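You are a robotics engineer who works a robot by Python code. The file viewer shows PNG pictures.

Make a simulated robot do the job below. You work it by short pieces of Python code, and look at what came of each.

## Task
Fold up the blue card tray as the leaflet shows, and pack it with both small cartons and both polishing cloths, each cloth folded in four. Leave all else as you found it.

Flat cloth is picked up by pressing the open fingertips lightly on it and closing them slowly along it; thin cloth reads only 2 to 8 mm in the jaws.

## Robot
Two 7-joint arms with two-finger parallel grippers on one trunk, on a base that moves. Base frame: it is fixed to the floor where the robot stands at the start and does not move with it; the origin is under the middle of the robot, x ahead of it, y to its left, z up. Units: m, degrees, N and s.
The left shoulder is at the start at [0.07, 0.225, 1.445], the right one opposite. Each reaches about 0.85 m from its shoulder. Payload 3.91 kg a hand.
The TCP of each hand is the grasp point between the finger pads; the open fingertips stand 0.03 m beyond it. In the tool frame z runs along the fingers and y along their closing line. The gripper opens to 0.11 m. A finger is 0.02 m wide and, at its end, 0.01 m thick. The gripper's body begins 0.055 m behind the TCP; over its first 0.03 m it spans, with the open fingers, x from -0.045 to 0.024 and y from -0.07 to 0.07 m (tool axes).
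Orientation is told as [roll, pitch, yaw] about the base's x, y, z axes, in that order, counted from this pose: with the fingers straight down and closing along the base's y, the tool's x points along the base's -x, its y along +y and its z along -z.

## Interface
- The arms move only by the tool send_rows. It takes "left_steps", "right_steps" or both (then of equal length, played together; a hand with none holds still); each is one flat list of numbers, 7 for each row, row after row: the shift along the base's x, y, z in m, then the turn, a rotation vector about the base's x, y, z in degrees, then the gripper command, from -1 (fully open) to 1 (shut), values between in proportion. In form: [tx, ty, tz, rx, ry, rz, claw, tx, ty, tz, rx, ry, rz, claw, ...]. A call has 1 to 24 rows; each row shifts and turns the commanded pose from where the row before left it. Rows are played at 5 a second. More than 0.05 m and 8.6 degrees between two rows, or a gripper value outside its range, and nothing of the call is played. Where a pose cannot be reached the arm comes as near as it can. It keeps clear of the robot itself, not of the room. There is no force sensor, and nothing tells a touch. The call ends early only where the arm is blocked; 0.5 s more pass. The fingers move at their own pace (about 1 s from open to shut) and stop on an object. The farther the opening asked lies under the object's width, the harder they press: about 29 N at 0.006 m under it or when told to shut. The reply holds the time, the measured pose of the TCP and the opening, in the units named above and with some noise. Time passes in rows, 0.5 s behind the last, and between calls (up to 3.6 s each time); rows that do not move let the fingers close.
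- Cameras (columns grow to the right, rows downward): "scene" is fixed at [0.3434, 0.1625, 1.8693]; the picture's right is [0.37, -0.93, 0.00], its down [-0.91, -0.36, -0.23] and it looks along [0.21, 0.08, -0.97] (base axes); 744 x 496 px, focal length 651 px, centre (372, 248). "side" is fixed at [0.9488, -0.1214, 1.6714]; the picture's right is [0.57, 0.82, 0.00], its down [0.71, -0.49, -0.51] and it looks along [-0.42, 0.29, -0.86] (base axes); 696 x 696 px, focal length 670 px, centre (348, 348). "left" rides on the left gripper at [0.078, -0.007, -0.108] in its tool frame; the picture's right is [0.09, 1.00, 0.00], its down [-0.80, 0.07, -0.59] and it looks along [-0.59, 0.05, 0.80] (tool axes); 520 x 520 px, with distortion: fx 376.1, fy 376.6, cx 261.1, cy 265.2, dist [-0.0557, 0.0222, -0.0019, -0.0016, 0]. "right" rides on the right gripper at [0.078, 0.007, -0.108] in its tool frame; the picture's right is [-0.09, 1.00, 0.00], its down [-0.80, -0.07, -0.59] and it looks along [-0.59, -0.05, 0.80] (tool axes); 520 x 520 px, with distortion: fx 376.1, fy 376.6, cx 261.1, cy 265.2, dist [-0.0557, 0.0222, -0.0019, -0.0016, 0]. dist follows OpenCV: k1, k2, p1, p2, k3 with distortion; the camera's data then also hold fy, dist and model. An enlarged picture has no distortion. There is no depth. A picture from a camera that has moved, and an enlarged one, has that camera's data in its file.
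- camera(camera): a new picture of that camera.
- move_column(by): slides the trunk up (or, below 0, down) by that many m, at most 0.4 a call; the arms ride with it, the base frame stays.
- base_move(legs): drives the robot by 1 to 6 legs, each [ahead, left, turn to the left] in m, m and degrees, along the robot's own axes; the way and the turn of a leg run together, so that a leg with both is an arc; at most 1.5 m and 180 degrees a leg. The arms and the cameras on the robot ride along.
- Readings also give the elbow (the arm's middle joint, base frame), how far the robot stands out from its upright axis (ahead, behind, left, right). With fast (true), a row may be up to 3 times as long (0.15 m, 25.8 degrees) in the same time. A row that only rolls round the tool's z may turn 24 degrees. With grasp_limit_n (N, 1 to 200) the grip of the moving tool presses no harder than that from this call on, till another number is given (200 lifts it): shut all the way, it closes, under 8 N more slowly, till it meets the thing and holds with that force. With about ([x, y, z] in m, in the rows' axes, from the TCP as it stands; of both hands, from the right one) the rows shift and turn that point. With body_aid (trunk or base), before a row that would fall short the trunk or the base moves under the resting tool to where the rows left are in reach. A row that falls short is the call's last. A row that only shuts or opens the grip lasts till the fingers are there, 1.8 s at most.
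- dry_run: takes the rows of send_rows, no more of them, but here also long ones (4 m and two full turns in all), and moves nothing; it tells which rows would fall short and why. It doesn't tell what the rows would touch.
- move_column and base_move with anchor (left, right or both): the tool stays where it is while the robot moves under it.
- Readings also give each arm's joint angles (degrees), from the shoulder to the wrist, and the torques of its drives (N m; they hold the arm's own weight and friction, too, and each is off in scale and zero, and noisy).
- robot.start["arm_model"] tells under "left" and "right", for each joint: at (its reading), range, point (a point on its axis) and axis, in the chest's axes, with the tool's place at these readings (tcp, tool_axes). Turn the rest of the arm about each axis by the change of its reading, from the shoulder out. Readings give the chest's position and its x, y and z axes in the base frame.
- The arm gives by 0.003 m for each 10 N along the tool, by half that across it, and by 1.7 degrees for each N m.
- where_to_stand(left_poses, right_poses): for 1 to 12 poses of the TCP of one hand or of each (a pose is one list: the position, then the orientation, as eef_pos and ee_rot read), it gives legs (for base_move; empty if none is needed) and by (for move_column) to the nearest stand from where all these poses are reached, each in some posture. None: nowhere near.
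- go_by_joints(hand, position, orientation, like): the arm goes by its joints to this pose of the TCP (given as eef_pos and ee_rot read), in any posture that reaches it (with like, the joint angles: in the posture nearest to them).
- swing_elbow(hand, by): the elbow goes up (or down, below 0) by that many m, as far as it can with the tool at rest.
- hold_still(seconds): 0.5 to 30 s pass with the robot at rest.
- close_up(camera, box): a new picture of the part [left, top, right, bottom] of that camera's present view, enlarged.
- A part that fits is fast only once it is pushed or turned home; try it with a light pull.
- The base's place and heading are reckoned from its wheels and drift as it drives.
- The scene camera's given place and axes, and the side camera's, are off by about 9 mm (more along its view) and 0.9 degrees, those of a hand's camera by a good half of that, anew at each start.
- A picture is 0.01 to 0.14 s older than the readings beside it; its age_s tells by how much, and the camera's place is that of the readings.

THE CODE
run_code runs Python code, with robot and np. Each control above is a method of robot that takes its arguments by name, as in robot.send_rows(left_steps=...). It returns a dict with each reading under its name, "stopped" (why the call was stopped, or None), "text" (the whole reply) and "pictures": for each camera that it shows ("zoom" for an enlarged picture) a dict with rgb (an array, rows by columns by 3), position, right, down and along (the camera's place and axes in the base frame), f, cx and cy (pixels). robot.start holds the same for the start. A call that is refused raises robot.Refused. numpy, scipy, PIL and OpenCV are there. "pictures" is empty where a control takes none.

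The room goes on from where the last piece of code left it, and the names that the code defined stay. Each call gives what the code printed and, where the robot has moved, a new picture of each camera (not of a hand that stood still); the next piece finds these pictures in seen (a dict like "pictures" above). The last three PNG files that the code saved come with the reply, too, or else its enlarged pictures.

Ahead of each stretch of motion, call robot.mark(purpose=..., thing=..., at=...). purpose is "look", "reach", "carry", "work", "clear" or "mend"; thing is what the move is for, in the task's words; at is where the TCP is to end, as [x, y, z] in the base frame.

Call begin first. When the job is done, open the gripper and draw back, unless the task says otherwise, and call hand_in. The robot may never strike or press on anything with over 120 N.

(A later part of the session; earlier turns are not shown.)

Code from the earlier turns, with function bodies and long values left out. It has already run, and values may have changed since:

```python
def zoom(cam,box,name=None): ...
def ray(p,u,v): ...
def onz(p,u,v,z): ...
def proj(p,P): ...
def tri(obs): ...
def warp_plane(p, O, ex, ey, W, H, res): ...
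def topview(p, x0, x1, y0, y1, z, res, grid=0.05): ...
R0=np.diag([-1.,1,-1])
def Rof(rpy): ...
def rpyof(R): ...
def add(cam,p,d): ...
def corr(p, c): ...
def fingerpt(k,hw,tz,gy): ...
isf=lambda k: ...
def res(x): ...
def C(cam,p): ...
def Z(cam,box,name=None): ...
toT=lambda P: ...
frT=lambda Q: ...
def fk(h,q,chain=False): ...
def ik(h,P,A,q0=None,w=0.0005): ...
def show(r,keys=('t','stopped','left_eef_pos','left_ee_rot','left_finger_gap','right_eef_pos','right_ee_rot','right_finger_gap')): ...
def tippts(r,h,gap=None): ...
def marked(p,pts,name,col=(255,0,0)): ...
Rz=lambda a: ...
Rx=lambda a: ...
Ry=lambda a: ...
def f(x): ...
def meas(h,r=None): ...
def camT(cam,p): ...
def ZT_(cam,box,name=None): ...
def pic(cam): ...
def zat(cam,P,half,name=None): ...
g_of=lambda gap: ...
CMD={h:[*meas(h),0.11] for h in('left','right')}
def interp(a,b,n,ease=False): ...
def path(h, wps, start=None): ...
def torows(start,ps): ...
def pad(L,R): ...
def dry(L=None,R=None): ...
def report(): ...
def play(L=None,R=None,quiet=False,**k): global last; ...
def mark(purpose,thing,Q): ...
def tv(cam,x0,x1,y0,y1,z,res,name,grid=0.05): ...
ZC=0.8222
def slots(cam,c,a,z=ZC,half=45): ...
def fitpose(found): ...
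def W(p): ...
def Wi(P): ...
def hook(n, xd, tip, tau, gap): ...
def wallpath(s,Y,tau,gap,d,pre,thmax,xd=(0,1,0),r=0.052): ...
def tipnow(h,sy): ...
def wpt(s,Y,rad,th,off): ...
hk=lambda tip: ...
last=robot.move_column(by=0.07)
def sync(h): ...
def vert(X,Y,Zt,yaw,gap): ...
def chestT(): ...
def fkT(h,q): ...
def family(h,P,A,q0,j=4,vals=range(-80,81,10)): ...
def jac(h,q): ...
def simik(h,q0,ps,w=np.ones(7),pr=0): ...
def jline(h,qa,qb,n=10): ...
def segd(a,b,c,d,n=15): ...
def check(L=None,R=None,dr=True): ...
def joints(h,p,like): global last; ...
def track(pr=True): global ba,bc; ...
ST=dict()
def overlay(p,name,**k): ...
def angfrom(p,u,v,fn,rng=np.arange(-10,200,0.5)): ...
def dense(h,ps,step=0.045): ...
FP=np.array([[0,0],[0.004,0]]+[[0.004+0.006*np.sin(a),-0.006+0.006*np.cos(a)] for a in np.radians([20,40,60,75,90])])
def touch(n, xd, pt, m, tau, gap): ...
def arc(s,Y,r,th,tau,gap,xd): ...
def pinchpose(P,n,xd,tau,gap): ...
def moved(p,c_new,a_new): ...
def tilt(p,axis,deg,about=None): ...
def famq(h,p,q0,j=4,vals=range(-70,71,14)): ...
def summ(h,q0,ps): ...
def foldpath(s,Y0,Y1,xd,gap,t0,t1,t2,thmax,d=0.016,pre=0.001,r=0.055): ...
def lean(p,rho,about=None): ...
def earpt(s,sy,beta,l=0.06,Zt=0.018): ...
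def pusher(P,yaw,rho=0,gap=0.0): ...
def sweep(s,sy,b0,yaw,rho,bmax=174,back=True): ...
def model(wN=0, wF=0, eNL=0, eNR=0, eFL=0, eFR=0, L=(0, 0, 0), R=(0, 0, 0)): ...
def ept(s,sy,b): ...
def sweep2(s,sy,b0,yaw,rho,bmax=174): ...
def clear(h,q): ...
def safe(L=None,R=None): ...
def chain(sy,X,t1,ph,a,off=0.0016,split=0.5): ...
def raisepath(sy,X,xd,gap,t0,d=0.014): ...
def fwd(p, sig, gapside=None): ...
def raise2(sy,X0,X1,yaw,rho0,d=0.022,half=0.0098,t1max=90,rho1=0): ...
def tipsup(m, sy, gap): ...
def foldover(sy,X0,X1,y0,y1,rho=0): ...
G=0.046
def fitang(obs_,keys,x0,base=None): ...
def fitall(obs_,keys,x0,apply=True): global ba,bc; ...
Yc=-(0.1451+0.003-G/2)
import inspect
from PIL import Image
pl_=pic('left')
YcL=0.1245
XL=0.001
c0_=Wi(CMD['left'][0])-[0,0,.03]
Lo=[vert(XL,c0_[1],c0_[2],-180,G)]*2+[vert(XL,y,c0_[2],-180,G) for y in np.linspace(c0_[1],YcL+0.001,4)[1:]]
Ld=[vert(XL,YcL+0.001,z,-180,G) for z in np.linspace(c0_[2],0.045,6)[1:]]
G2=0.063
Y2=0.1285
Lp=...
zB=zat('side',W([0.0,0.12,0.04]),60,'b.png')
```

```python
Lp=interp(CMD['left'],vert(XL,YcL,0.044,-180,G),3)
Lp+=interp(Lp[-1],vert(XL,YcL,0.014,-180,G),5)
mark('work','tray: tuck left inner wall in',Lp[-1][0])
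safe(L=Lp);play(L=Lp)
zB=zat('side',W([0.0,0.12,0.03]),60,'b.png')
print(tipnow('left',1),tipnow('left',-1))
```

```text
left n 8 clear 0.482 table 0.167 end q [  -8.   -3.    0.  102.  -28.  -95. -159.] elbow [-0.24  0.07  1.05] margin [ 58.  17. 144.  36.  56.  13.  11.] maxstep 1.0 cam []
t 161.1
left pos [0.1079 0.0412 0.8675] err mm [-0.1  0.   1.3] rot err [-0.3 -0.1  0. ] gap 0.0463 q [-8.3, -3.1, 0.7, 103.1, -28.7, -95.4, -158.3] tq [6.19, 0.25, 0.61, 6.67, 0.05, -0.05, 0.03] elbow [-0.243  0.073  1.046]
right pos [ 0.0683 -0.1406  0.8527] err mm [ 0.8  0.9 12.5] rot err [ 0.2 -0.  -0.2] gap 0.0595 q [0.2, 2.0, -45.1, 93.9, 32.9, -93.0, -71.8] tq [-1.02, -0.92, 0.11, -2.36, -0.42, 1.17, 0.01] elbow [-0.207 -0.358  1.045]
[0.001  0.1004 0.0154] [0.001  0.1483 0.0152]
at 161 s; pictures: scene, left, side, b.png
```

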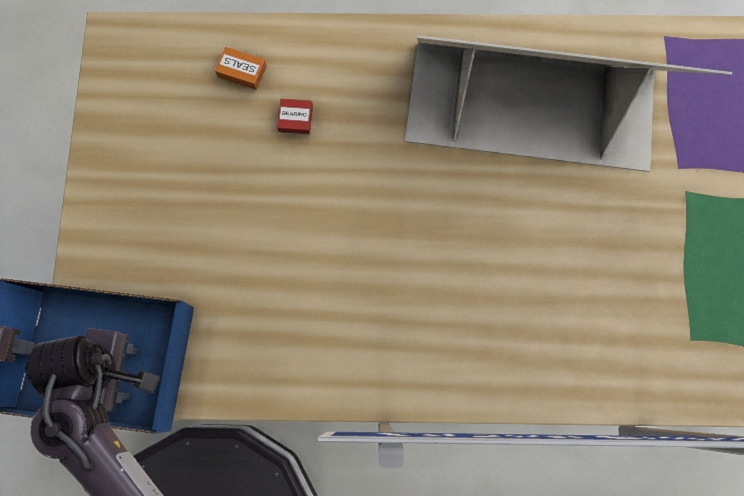

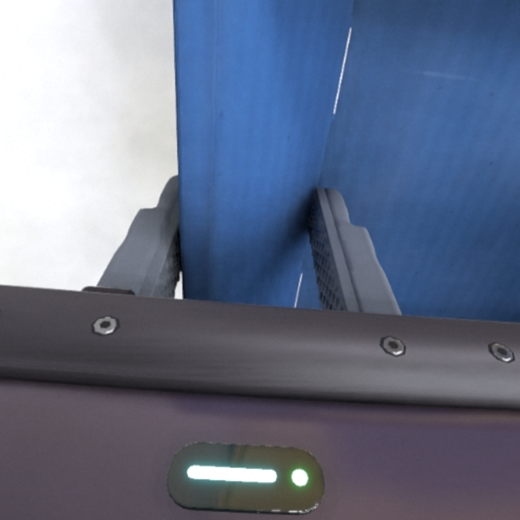

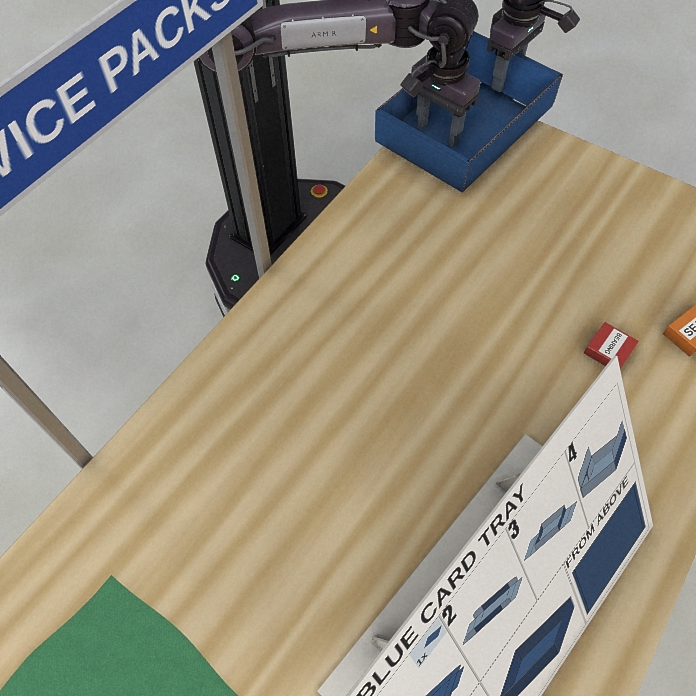

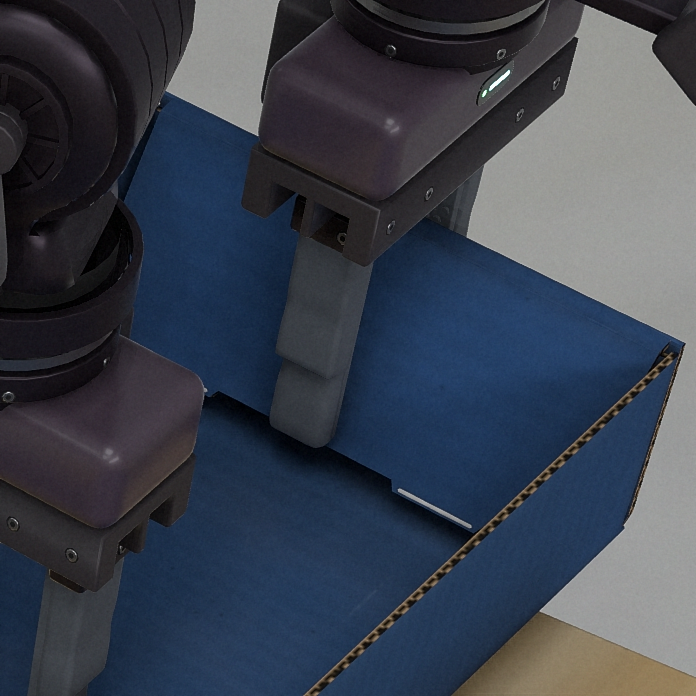

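```python
Lp=[]
for k in range(1,9):
    g=G-0.0046*k;outer=0.1475-0.003*k/8
    Lp.append(vert(XL,outer-g/2,0.014+0.0055*min(1,k/6)**1.0,-180,g))
Lp+=[vert(XL,0.1398,0.0195,-180,0.0)]*2
mark('work','tray: press left inner wall against the ears',Lp[-1][0])
safe(L=Lp);play(L=Lp)
zB=zat('side',W([0.0,0.13,0.03]),55,'b.png')
print(tipnow('left',1),tipnow('left',-1))
```

```text
left n 10 clear 0.492 table 0.167 end q [  -8.   -4.    4.  103.  -29.  -96. -161.] elbow [-0.24  0.07  1.05] margin [ 58.  19. 143.  41.  55.  19.  11.] maxstep 1.0 cam []
t 163.7
left pos [0.1098 0.0572 0.8724] err mm [0.3 0.8 0.7] rot err [-0.1  0.1 -0.2] gap 0.0086 q [-7.9, -3.8, 3.6, 103.6, -29.8, -96.5, -160.5] tq [7.48, -0.26, -0.35, 7.17, 0.12, 0.4, 0.12] elbow [-0.241  0.071  1.046]
right pos [ 0.0688 -0.1399  0.8527] err mm [ 1.3  1.7 12.5] rot err [ 0.2 -0.  -0.2] gap 0.0595 q [0.2, 1.9, -45.0, 93.8, 32.8, -93.0, -71.9] tq [-1.59, -0.65, 0.01, -2.4, -0.38, 0.86, 0.01] elbow [-0.207 -0.357  1.045]
[0.0011 0.1354 0.0202] [0.0011 0.1456 0.0202]
at 164 s; pictures: scene, left, side, b.png
```

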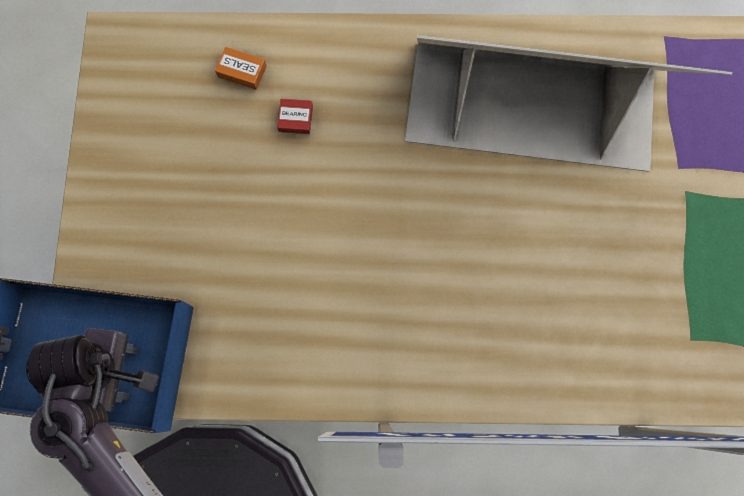

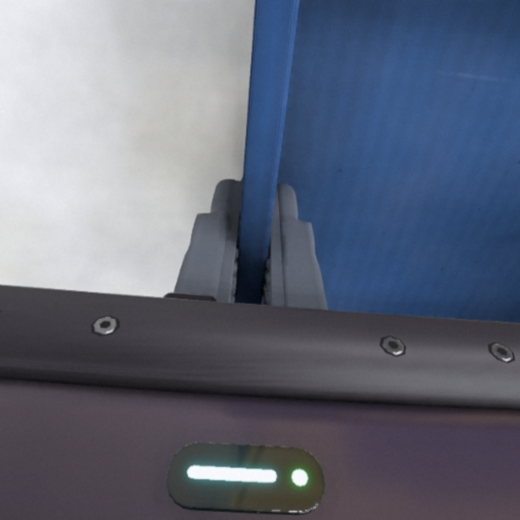

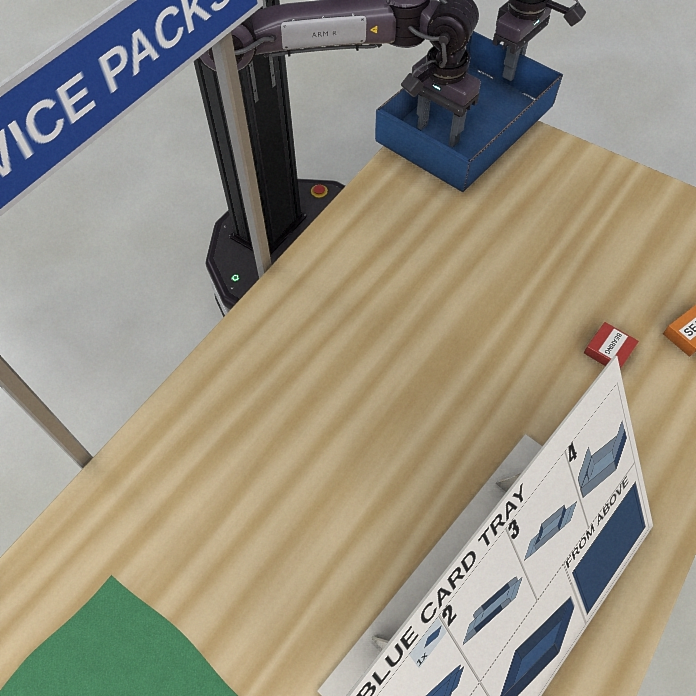

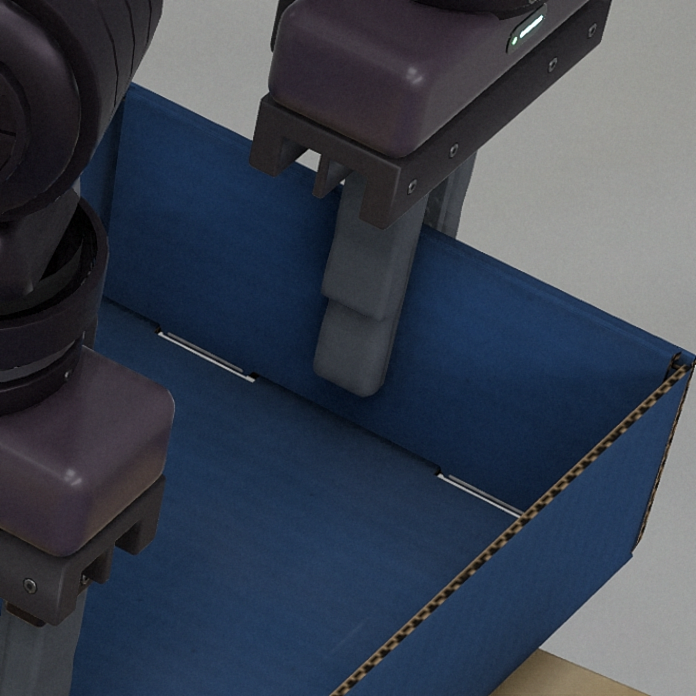

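```python
z1=zat('side',W([-0.0515,0.137,0.0]),14);z2=zat('scene',W([0.0515,0.137,0.0]),14)
Image.fromarray(np.hstack([z1['rgb'][100:596],z2['rgb']])).save('a.png')
st=robot.start['pictures'];print(st.keys())
Image.fromarray(np.hstack([st['left']['rgb'],st['right']['rgb']])).save('b.png')
Image.fromarray(np.hstack([np.pad(st['scene']['rgb'],((0,200),(0,0),(0,0))),st['side']['rgb']])).save('c.png')
```

```text
dict_keys(['scene', 'right', 'left', 'side'])
at 164 s; pictures: a.png, b.png, c.png
```

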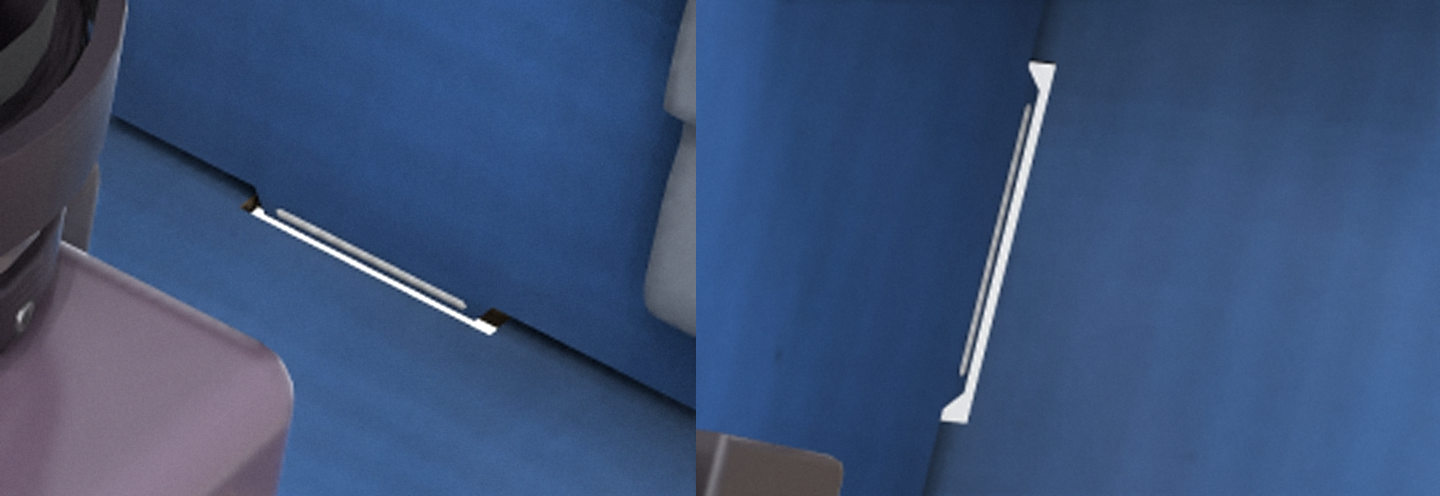

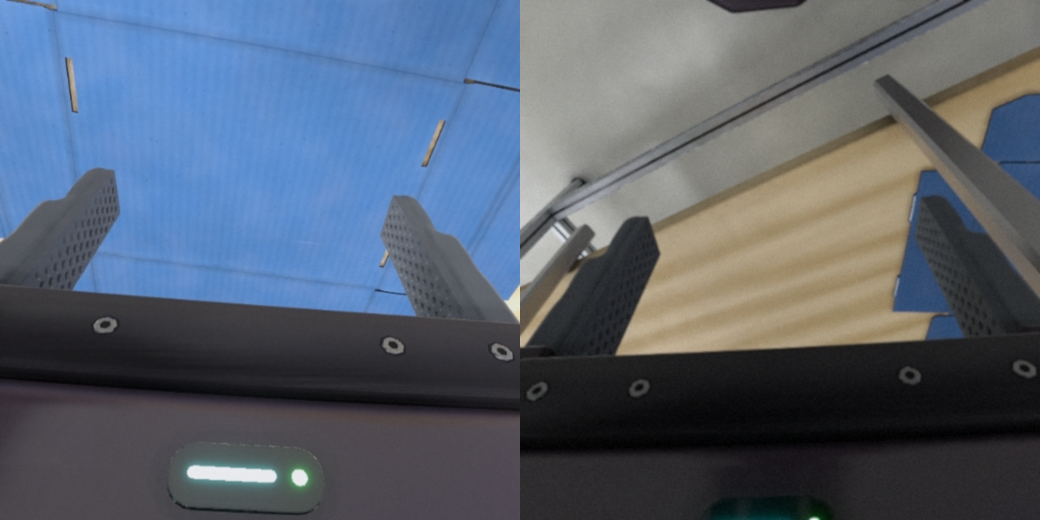

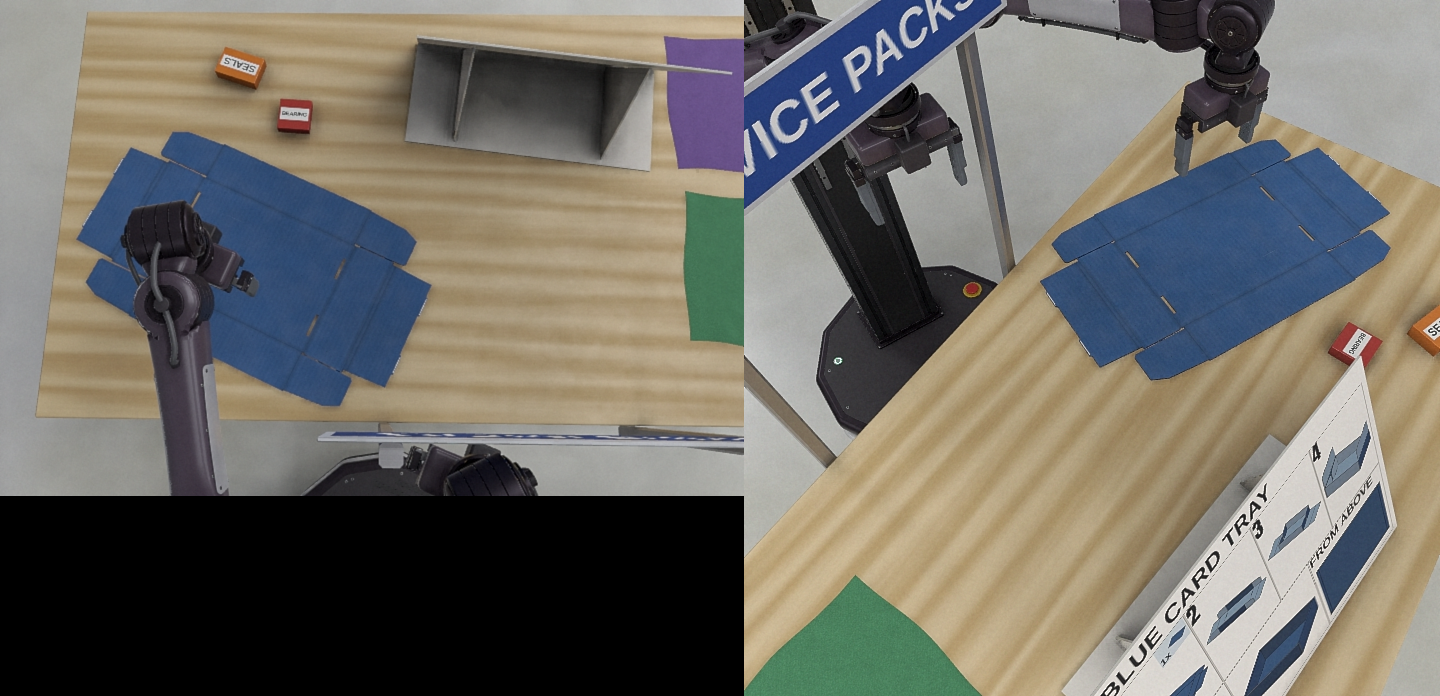

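```python
p=robot.start['pictures']['right']
for uv in((60,181),(57,183)): 
    P=onz(p,*uv,0.0);print(P,toT(P))
im=Image.fromarray(p['rgb'][130:330,0:200]).resize((1000,1000),Image.BICUBIC);im.save('a.png')
for uv in((65,258),(400,110),(515,48)): print(toT(onz(p,*uv,0.795)))
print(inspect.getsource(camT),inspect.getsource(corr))
```

```text
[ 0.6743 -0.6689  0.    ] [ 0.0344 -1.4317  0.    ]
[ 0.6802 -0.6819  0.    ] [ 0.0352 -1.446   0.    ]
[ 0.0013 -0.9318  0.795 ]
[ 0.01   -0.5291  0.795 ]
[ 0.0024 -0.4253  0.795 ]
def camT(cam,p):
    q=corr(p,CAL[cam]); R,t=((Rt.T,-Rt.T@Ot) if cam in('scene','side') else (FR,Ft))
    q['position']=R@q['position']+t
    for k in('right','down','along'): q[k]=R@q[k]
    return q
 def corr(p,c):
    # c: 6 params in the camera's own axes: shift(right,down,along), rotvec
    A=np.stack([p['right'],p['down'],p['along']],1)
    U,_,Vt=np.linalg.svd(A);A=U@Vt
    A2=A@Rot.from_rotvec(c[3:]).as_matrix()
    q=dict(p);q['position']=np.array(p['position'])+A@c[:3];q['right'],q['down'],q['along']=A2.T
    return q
at 164 s; pictures: a.png
```

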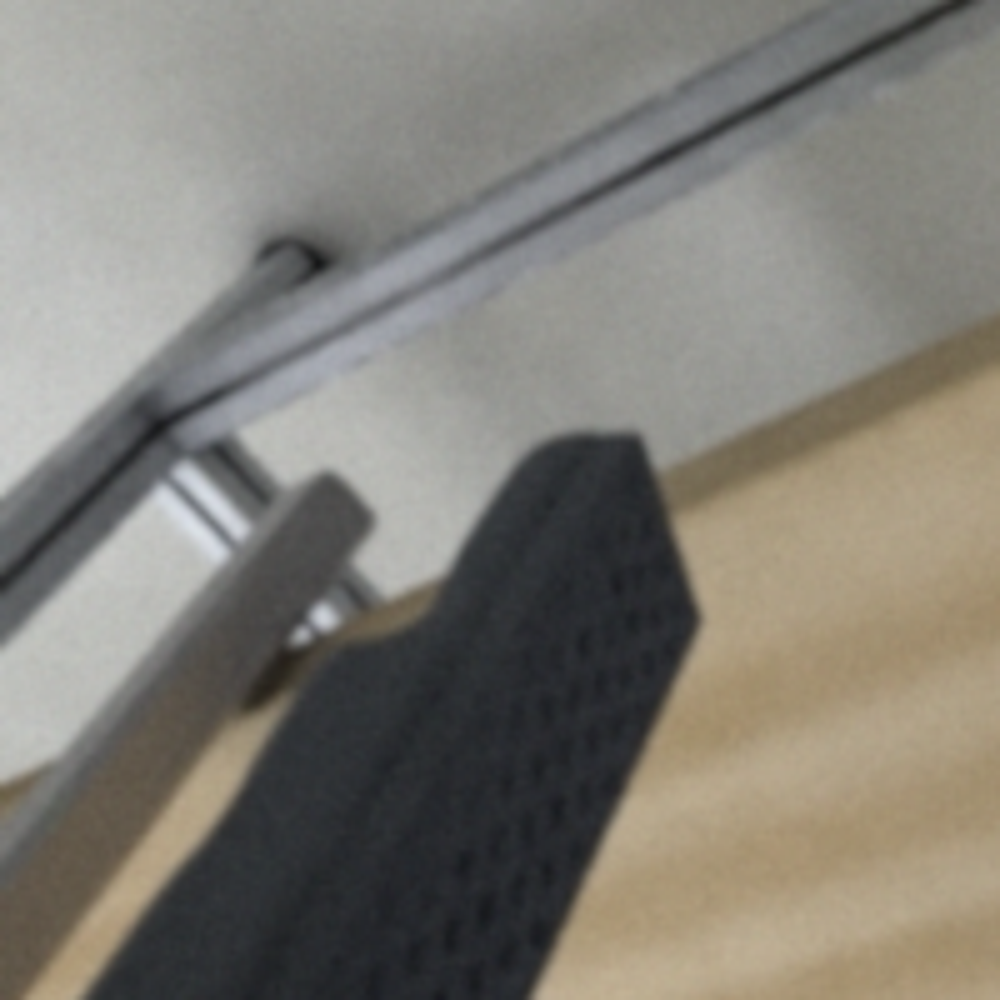

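```python
CN=np.array([0.235,-0.185,0]);AN=0.0
a=vert(-0.02,-0.06,0.004,90,0.06);b=vert(-0.02,-0.06,0.05,90,0.06);c=vert(-0.02,-0.09,0.092,90,0.06)
d=[np.array([0.07,-0.34,0.955]),Rz(80)@R0,0.06]
Rp=interp(CMD['right'],a,2)+dense('right',[a,b,c,d],0.04)[-(len(dense('right',[b,c,d],0.04))-0):]
Rp=interp(CMD['right'],a,2)+path('right',[b,c,d],start=a)
g0=CMD['left'];g1=moved(g0,CN,AN);g1[0][2]+=0.001
Lp=[g0]*6+interp(g0,g1,10,ease=True)
print(len(Rp),len(Lp));safe(Lp,Rp)
mark('carry','tray: slide it onto the table',g1[0])
play(Lp,Rp)
bc,ba=CN.copy(),AN
p=zat('scene',W([0,0,0.03]),110);overlay(p,'c.png',L=(90,90,90),eNL=90,eFL=90,wN=90,wF=90)
```

```text
11 16
left n 16 clear 0.452 table 0.166 end q [  19.   -5.  -11.   72.  -19.  -92. -148.] elbow [-0.11  0.06  1.07] margin [ 59.  18. 136.  41.  54.  19.  12.] maxstep 4.0 cam []
right n 16 clear 0.095 table 0.155 end q [  -9.   17.  -20.  121.   38. -111.  -93.] elbow [-0.25 -0.44  1.06] margin [57. 24. 98. 23. 46.  4. 79.] maxstep 6.0 cam []
t 167.5
left pos [ 0.238  -0.0455  0.8725] err mm [ 2.  -0.3 -0.2] rot err [ 0.1  0.2 -0.2] gap 0.0086 q [18.7, -4.9, -11.3, 73.2, -21.4, -92.7, -146.3] tq [12.75, -2.58, 0.37, 7.26, 0.03, 0.08, 0.04] elbow [-0.106  0.059  1.068]
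right pos [ 0.0692 -0.3409  0.9545] err mm [-0.8 -0.9 -0.5] rot err [ 0.2 -0.  -0.1] gap 0.0597 q [-9.4, 18.4, -20.8, 122.2, 40.8, -111.0, -94.7] tq [4.32, 1.43, 2.23, 6.93, -0.15, -0.03, 0.12] elbow [-0.252 -0.449  1.059]
at 168 s; pictures: scene, right, left, side, c.png
```

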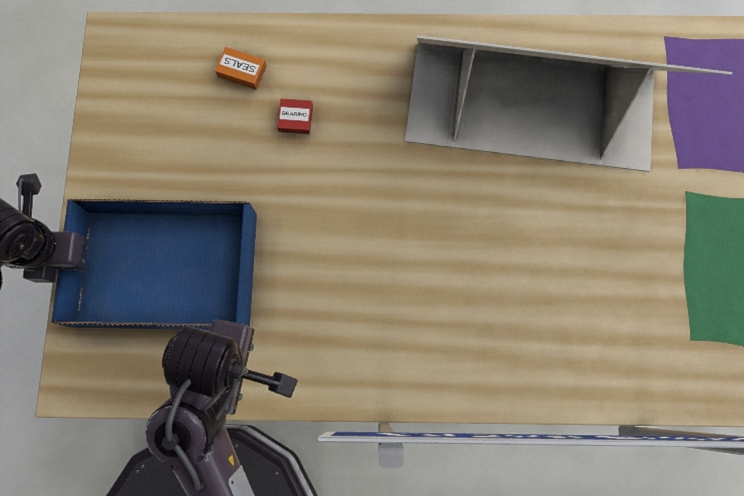

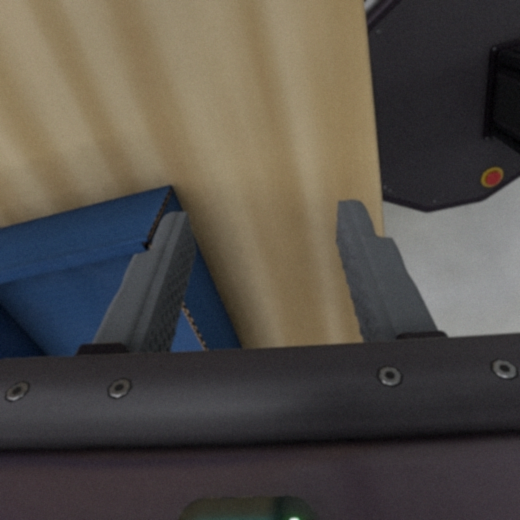

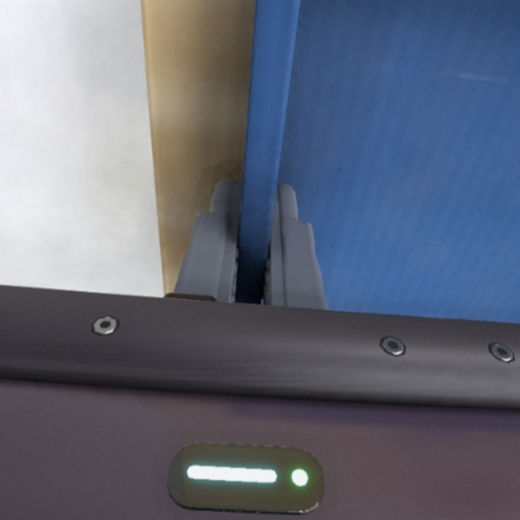

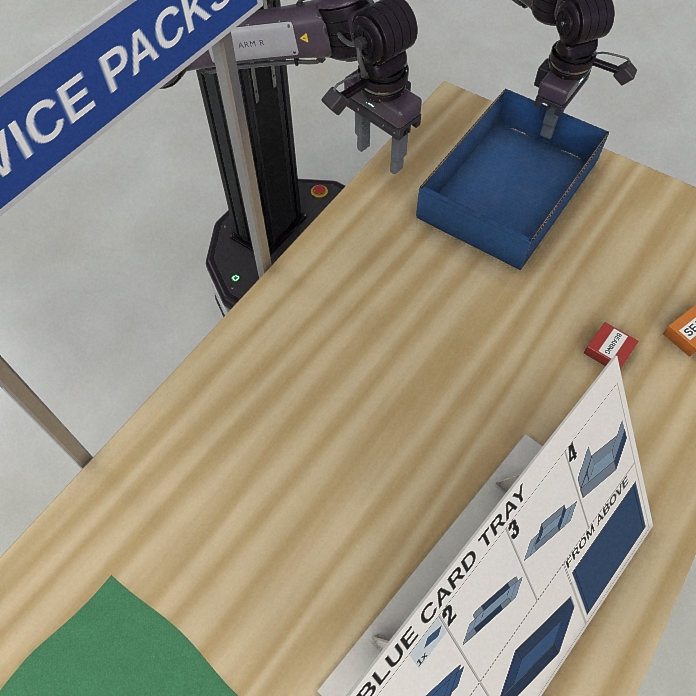

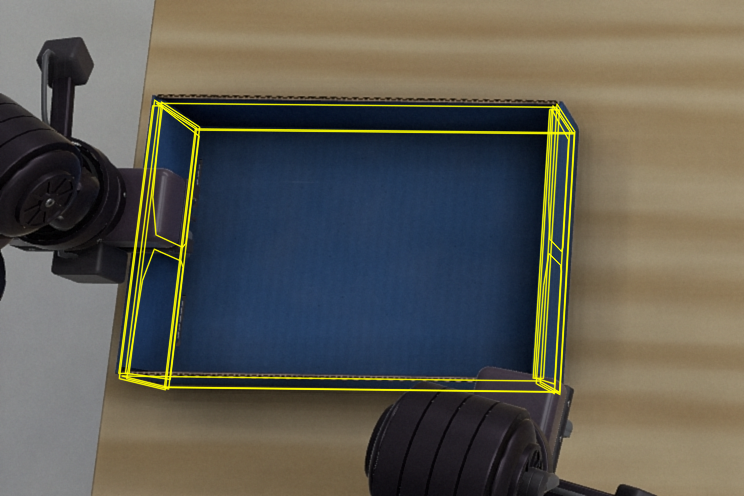

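```python
ST.update(L=(90,90,90),eNL=90,eFL=90,wN=90,wF=90)
bc=bc+[0.002,0,0]
zb4=zat('side',W([0.0,0.137,0.02]),42,'a.png')
c0_=Wi(CMD['left'][0])-[0,0,.03];print(c0_)
X_=c0_[0]
Lp=[vert(X_,0.1398,c0_[2],-180,0.026),vert(X_,0.139,0.03,-180,0.026),vert(X_,0.138,0.055,-180,0.026),vert(X_,0.138,0.077,-180,0.026),vert(X_,0.1375,0.080,-180,0.0),vert(X_,0.1375,0.080,-180,0.0),vert(X_,0.1375,0.076,-180,0.0),vert(X_,0.1375,0.071,-180,0.0),vert(X_,0.1375,0.067,-180,0.0)]
mark('work','tray: press left end wall top down',vert(0,0.1375,0.068,-180,0)[0])
safe(L=Lp);play(L=Lp,quiet=True)
print(0.067,Wi(meas('left')[0])-[0,0,0.03],last['left_joint torques'])
for z in (0.062,0.055):
    play(L=interp(CMD['left'],vert(X_,0.1375,z,-180,0.0),2),quiet=True)
    print(z,Wi(meas('left')[0])-[0,0,0.03],last['left_joint torques'])
zb5=zat('side',W([0.0,0.137,0.02]),42,'b.png')
```

```text
[-0.001   0.1398  0.0205]
left n 9 clear 0.434 table 0.180 end q [  19.   -7.   -9.   80.  -22. -100. -147.] elbow [-0.11  0.05  1.07] margin [ 85.  15. 136.  63.  62.  13.  25.] maxstep 4.0 cam []
0.067 [0.0009 0.1378 0.0706] [10.33, -3.09, 0.0, 4.35, -0.03, 0.23, -0.03]
0.062 [0.0009 0.1378 0.0704] [7.32, -1.89, -0.48, 1.8, -0.04, 1.04, 0.07]
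0.055 [0.001  0.1377 0.0703] [2.5, -1.11, -0.02, -1.95, -0.03, 1.67, 0.05]
at 171 s; pictures: scene, left, side, a.png, b.png
```

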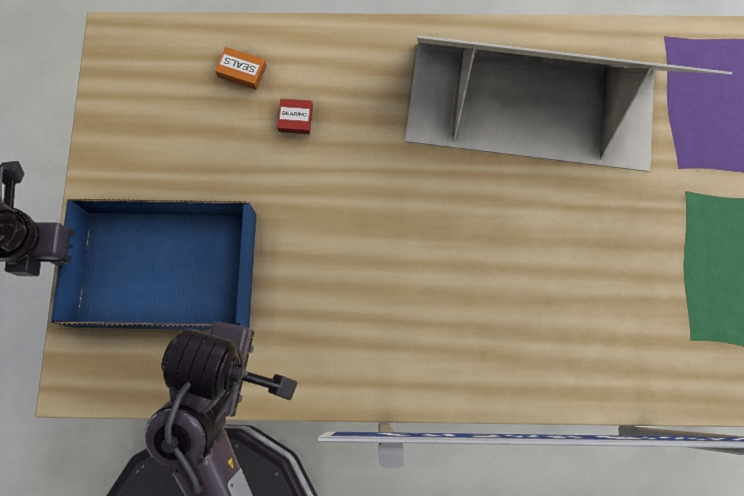

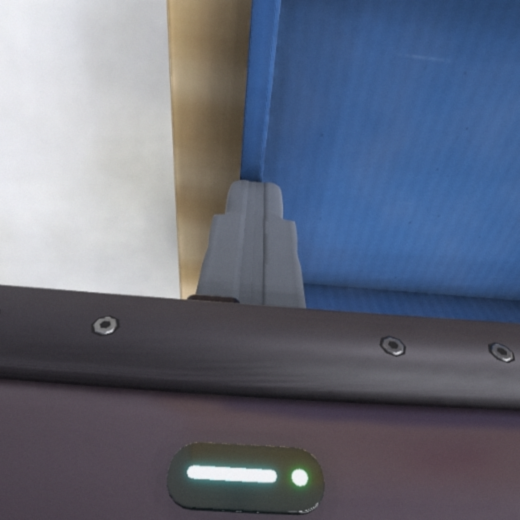

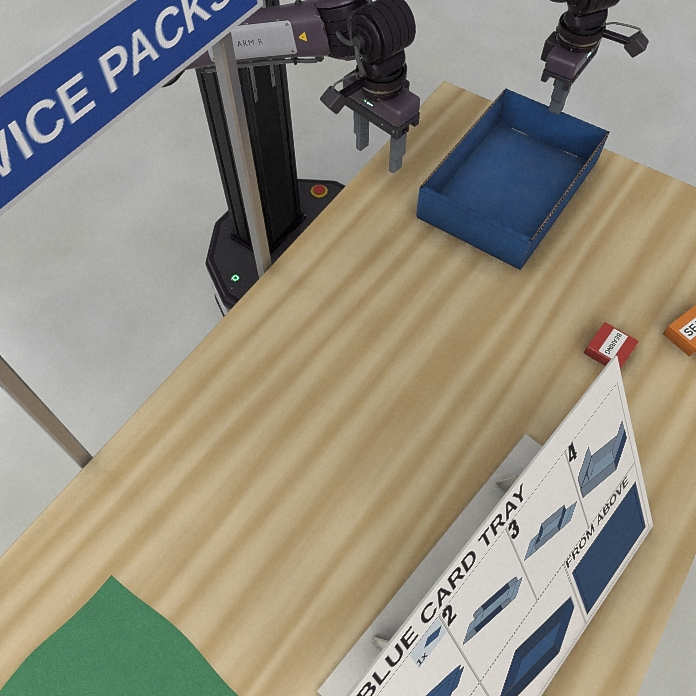

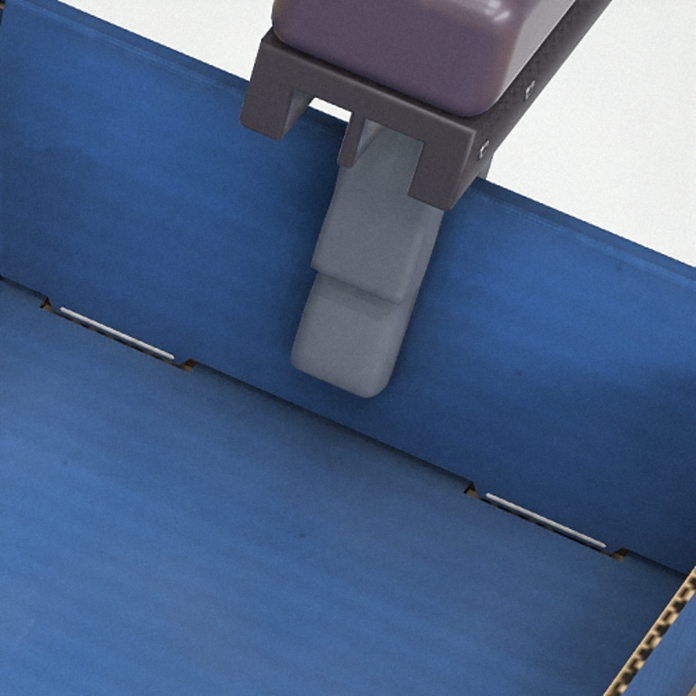

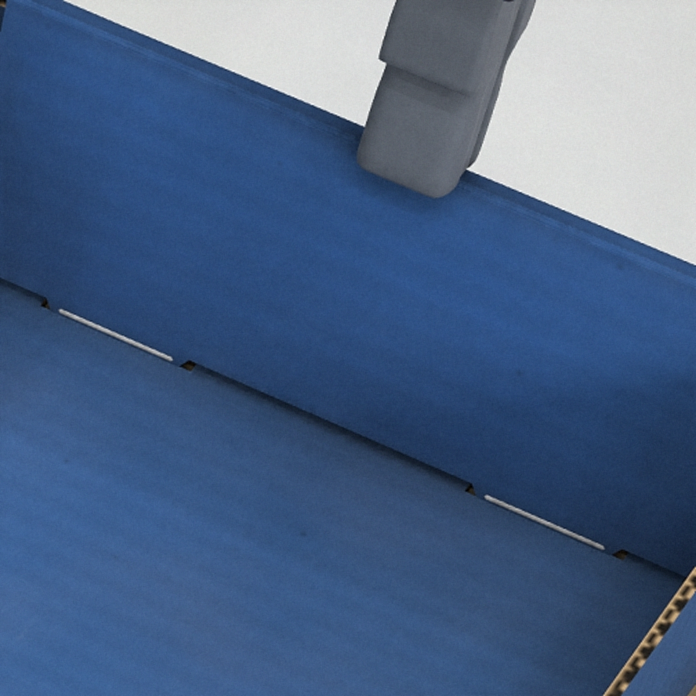

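```python
z1=zat('side',W([-0.0515,0.137,0.0]),14);z2=zat('scene',W([0.0515,0.137,0.0]),14)
Image.fromarray(np.hstack([z1['rgb'][100:596],z2['rgb']])).save('a.png')
z3=zat('left',W([0.0515,0.137,0.0]),45,'b.png')
z4=zat('side',W([0.094,0.14,0.06]),14);z5=zat('side',W([0.094,-0.14,0.06]),14)
Image.fromarray(np.hstack([z4['rgb'],z5['rgb']])).save('c.png')
```

```text
at 171 s; pictures: a.png, b.png, c.png
```

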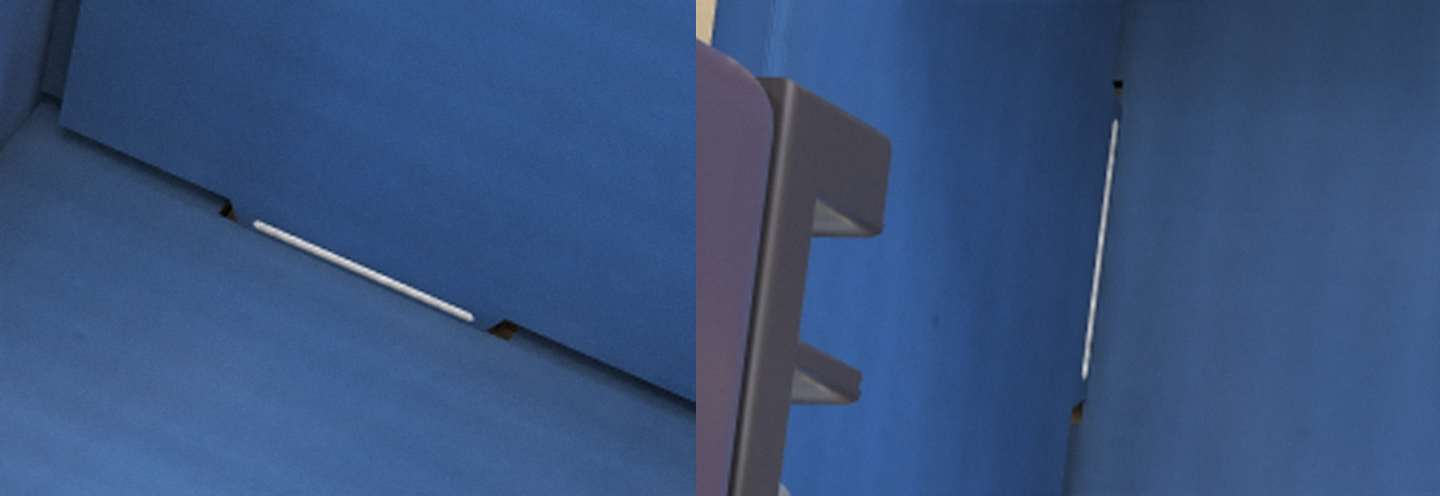

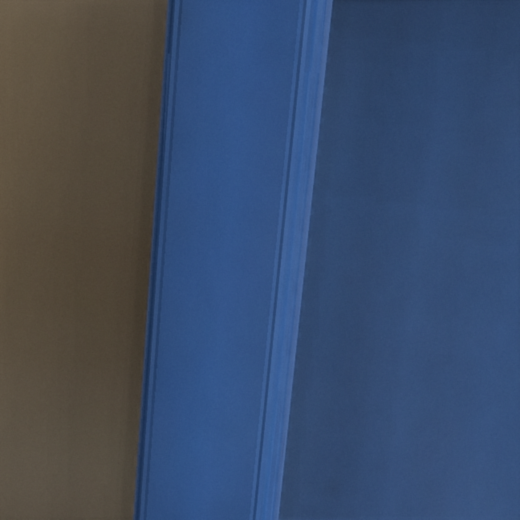

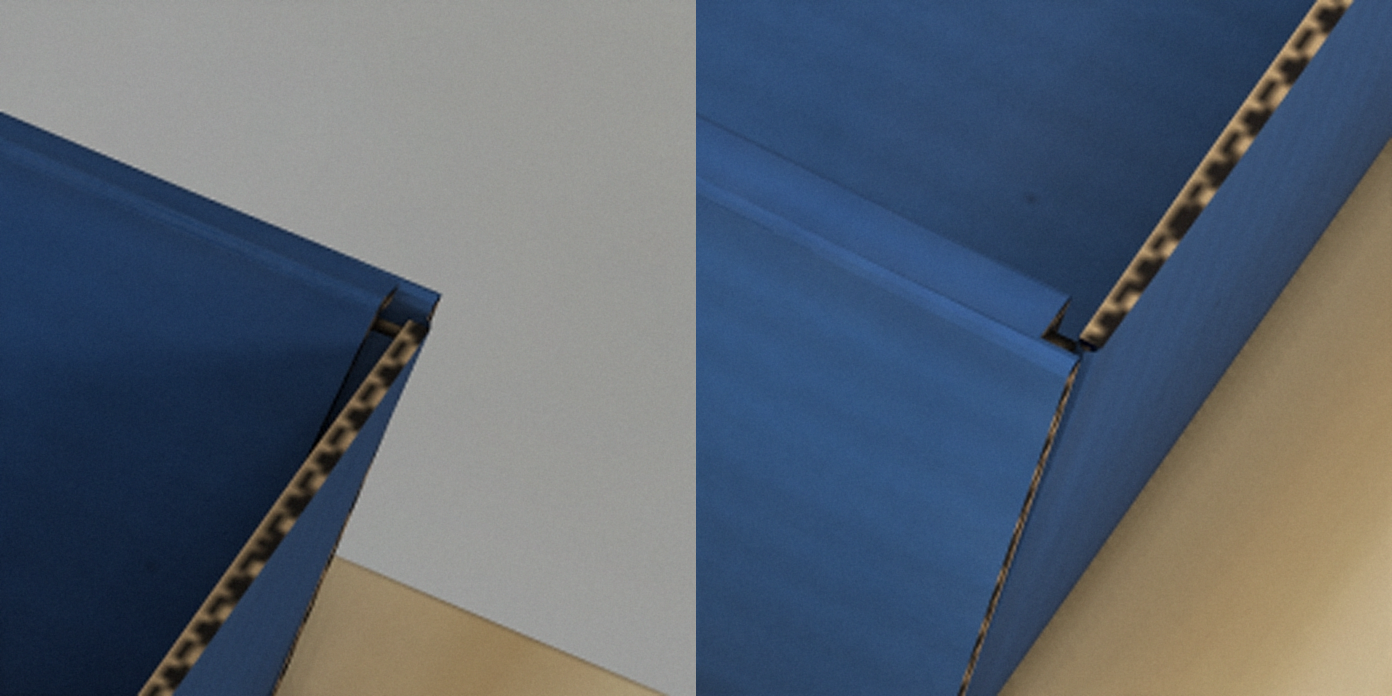

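```python
z6=zat('side',W([-0.02,0.137,0.16]),45)
P,A=meas('left')
marked(z6,[P+A@np.array([x,y,z]) for x in(-0.045,-0.024,0.024) for y in(0.07,0.025) for z in(-0.055,-0.085)],'a.png')
z7=zat('scene',meas('right')[0]+[0,0,0.05],60,'b.png')
def pitched(Xc,Y,Zc,th,gap):
    # rail's lower edge (tool x=-0.024,z=-0.055) at (Xc,Y,Zc); fingers lean toward +X by th
    R_=Rz(ba)@Ry(-th)@Rz(-180)@R0
    return [W([Xc,Y,Zc])-R_@np.array([-0.024,0,-0.055]),R_,gap]
e=pitched(-0.02,0.1398,0.0706,38,0.026);print(e[1][:,2],e[1][:,0],Wi(e[0]+0.03*e[1][:,2]))
up=[vert(X_,0.1375,0.067,-180,0),vert(X_,0.138,0.078,-180,0.028),vert(X_,0.139,0.080,-180,0.028)]
m1=pitched(-0.02,0.1395,0.14,20,0.028);m2=pitched(-0.02,0.1395,0.10,38,0.028);m3=pitched(-0.02,0.1395,0.075,38,0.028)
Lp=up+path('left',[m1,m2,m3+[0.013]],start=up[-1])
for p,q in zip(Lp,simik('left',last['left_joint angles'],Lp)): print(Wi(p[0]+0.03*p[1][:,2]).round(3),q.round(0))
check(L=Lp)
```

```text
[ 0.6157  0.     -0.788 ] [0.788  0.     0.6157] [0.0512 0.1398 0.0184]
[-0.001  0.138  0.067] [  20.   -7.   -8.   78.  -23.  -99. -146.]
[-0.001  0.138  0.078] [  20.   -8.   -8.   79.  -23. -101. -147.]
[-0.001  0.139  0.08 ] [  20.   -8.   -8.   80.  -24. -102. -147.]
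[0.01  0.139 0.076] [  18.   -4.  -11.   83.  -24.  -95. -144.]
[0.021 0.139 0.072] [  16.   -0.  -16.   85.  -23.  -88. -141.]
[0.032 0.14  0.068] [  15.    5.  -22.   87.  -20.  -80. -138.]
[0.038 0.14  0.061] [  15.   11.  -29.   88.  -15.  -73. -135.]
[0.045 0.14  0.054] [  16.   17.  -37.   89.   -8.  -66. -133.]
[0.051 0.14  0.048] [  17.   21.  -45.   89.    1.  -60. -132.]
[0.051 0.14  0.035] [  18.   21.  -46.   87.    2.  -58. -132.]
[0.051 0.14  0.023] [  18.   21.  -47.   84.    3.  -56. -132.]
left n 11 clear 0.423 table 0.138 end q [  18.   21.  -47.   84.    3.  -56. -132.] elbow [-0.12  0.18  1.08] margin [ 81.  15. 100.  55.  60.  13.  25.] maxstep 9.0 cam []
every row is in reach
at 171 s; pictures: scene, side, a.png, b.png
```

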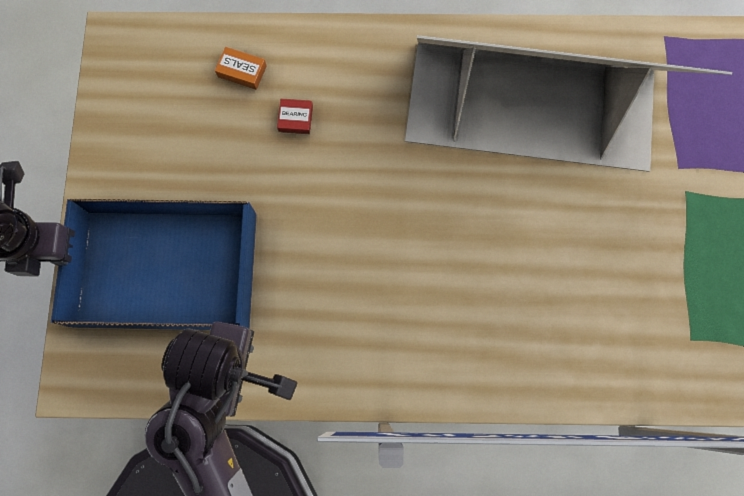

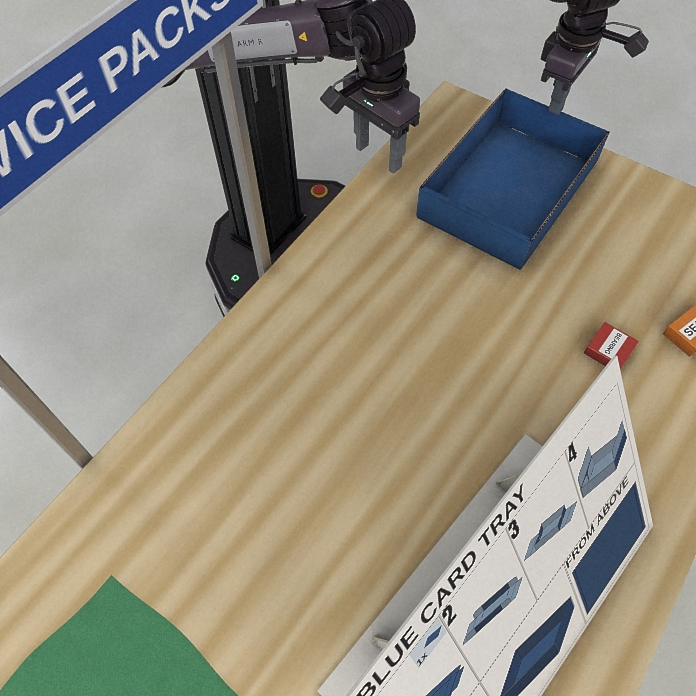

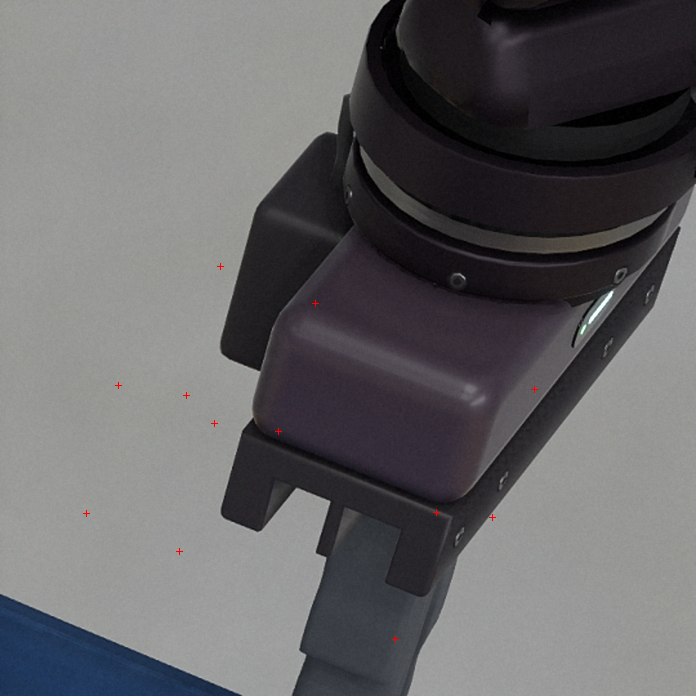

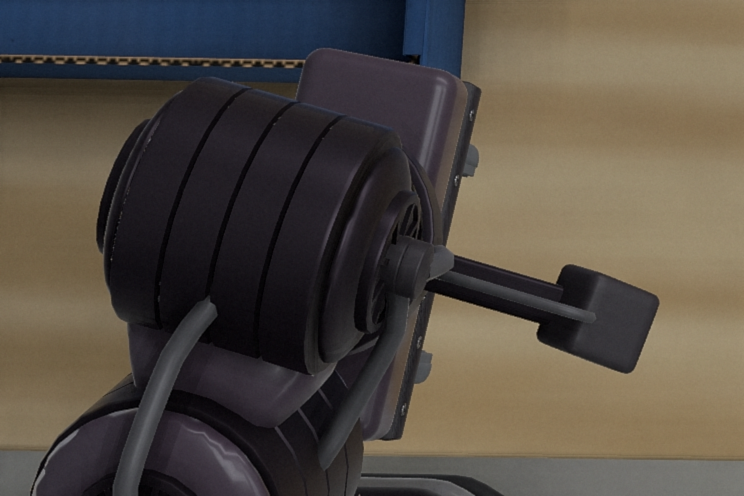

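```python
def pitched(Xc,Y,Zc,th,gap):
    R_=Rz(ba)@Ry(-th)@Rz(-180)@R0
    return [W([Xc,Y,Zc])-R_@np.array([-0.045,0,-0.060]),R_,gap]
def tipat(X,Y,Z,th,gap):
    R_=Rz(ba)@Ry(-th)@Rz(-180)@R0;return [W([X,Y,Z])-0.03*R_[:,2],R_,gap]
YW=0.1395;XC=-0.022
e=pitched(XC,YW,0.078,33,0.028);print(Wi(e[0]+0.03*e[1][:,2]))
Lp=[tipat(X_,0.1375,0.067,0,0),tipat(X_+0.003,0.138,0.078,2,0.028),tipat(0.012,0.139,0.081,7,0.028),tipat(0.025,YW,0.081,13,0.028),tipat(0.038,YW,0.078,19,0.028),tipat(0.05,YW,0.068,25,0.028),tipat(0.06,YW,0.052,30,0.028),tipat(0.0645,YW,0.038,33,0.028),e]
for p,q in zip(Lp,simik('left',last['left_joint angles'],Lp)): print(Wi(p[0]+0.03*p[1][:,2]).round(3),q.round(0))
mark('mend','tray: seat left tabs',pitched(XC,YW,0.07,33,0.028)[0])
safe(L=Lp);play(L=Lp)
zb5=zat('side',W([0.0,0.137,0.06]),60,'b.png')
```

```text
[0.0648 0.1395 0.027 ]
[-0.001  0.138  0.067] [  20.   -7.   -8.   78.  -23.  -99. -146.]
[0.002 0.138 0.078] [  19.   -7.   -9.   81.  -24. -100. -146.]
[0.012 0.139 0.081] [  18.   -5.  -11.   83.  -24.  -95. -144.]
[0.025 0.14  0.081] [  17.   -1.  -15.   85.  -23.  -89. -142.]
[0.038 0.14  0.078] [  17.    4.  -20.   86.  -21.  -83. -139.]
[0.05  0.14  0.068] [  17.    9.  -26.   86.  -17.  -74. -136.]
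[0.06  0.14  0.052] [  18.   13.  -33.   84.  -11.  -67. -134.]
[0.064 0.14  0.038] [  19.   16.  -38.   83.   -6.  -62. -134.]
[0.065 0.14  0.027] [  19.   15.  -39.   81.   -5.  -60. -134.]
left n 9 clear 0.425 table 0.154 end q [  19.   15.  -39.   81.   -5.  -60. -134.] elbow [-0.12  0.15  1.07] margin [ 83.  16. 108.  58.  60.  15.  26.] maxstep 8.0 cam []
t 173.5
left pos [ 0.2872 -0.045   0.8741] err mm [ 1.8  0.5 -0.3] rot err [0.1 0.2 0.1] gap 0.0279 q [18.6, 16.5, -40.0, 82.4, -5.7, -61.0, -132.1] tq [13.04, -1.23, 3.97, 7.01, 0.64, 0.41, 0.04] elbow [-0.112  0.161  1.074]
right pos [ 0.0693 -0.3408  0.9545] err mm [-0.7 -0.8 -0.5] rot err [ 0.2 -0.  -0.1] gap 0.0597 q [-9.5, 18.4, -20.8, 122.2, 40.8, -110.9, -94.8] tq [4.77, 0.49, 2.28, 6.52, -0.16, -0.05, 0.09] elbow [-0.252 -0.449  1.059]
at 173 s; pictures: scene, left, side, b.png
```

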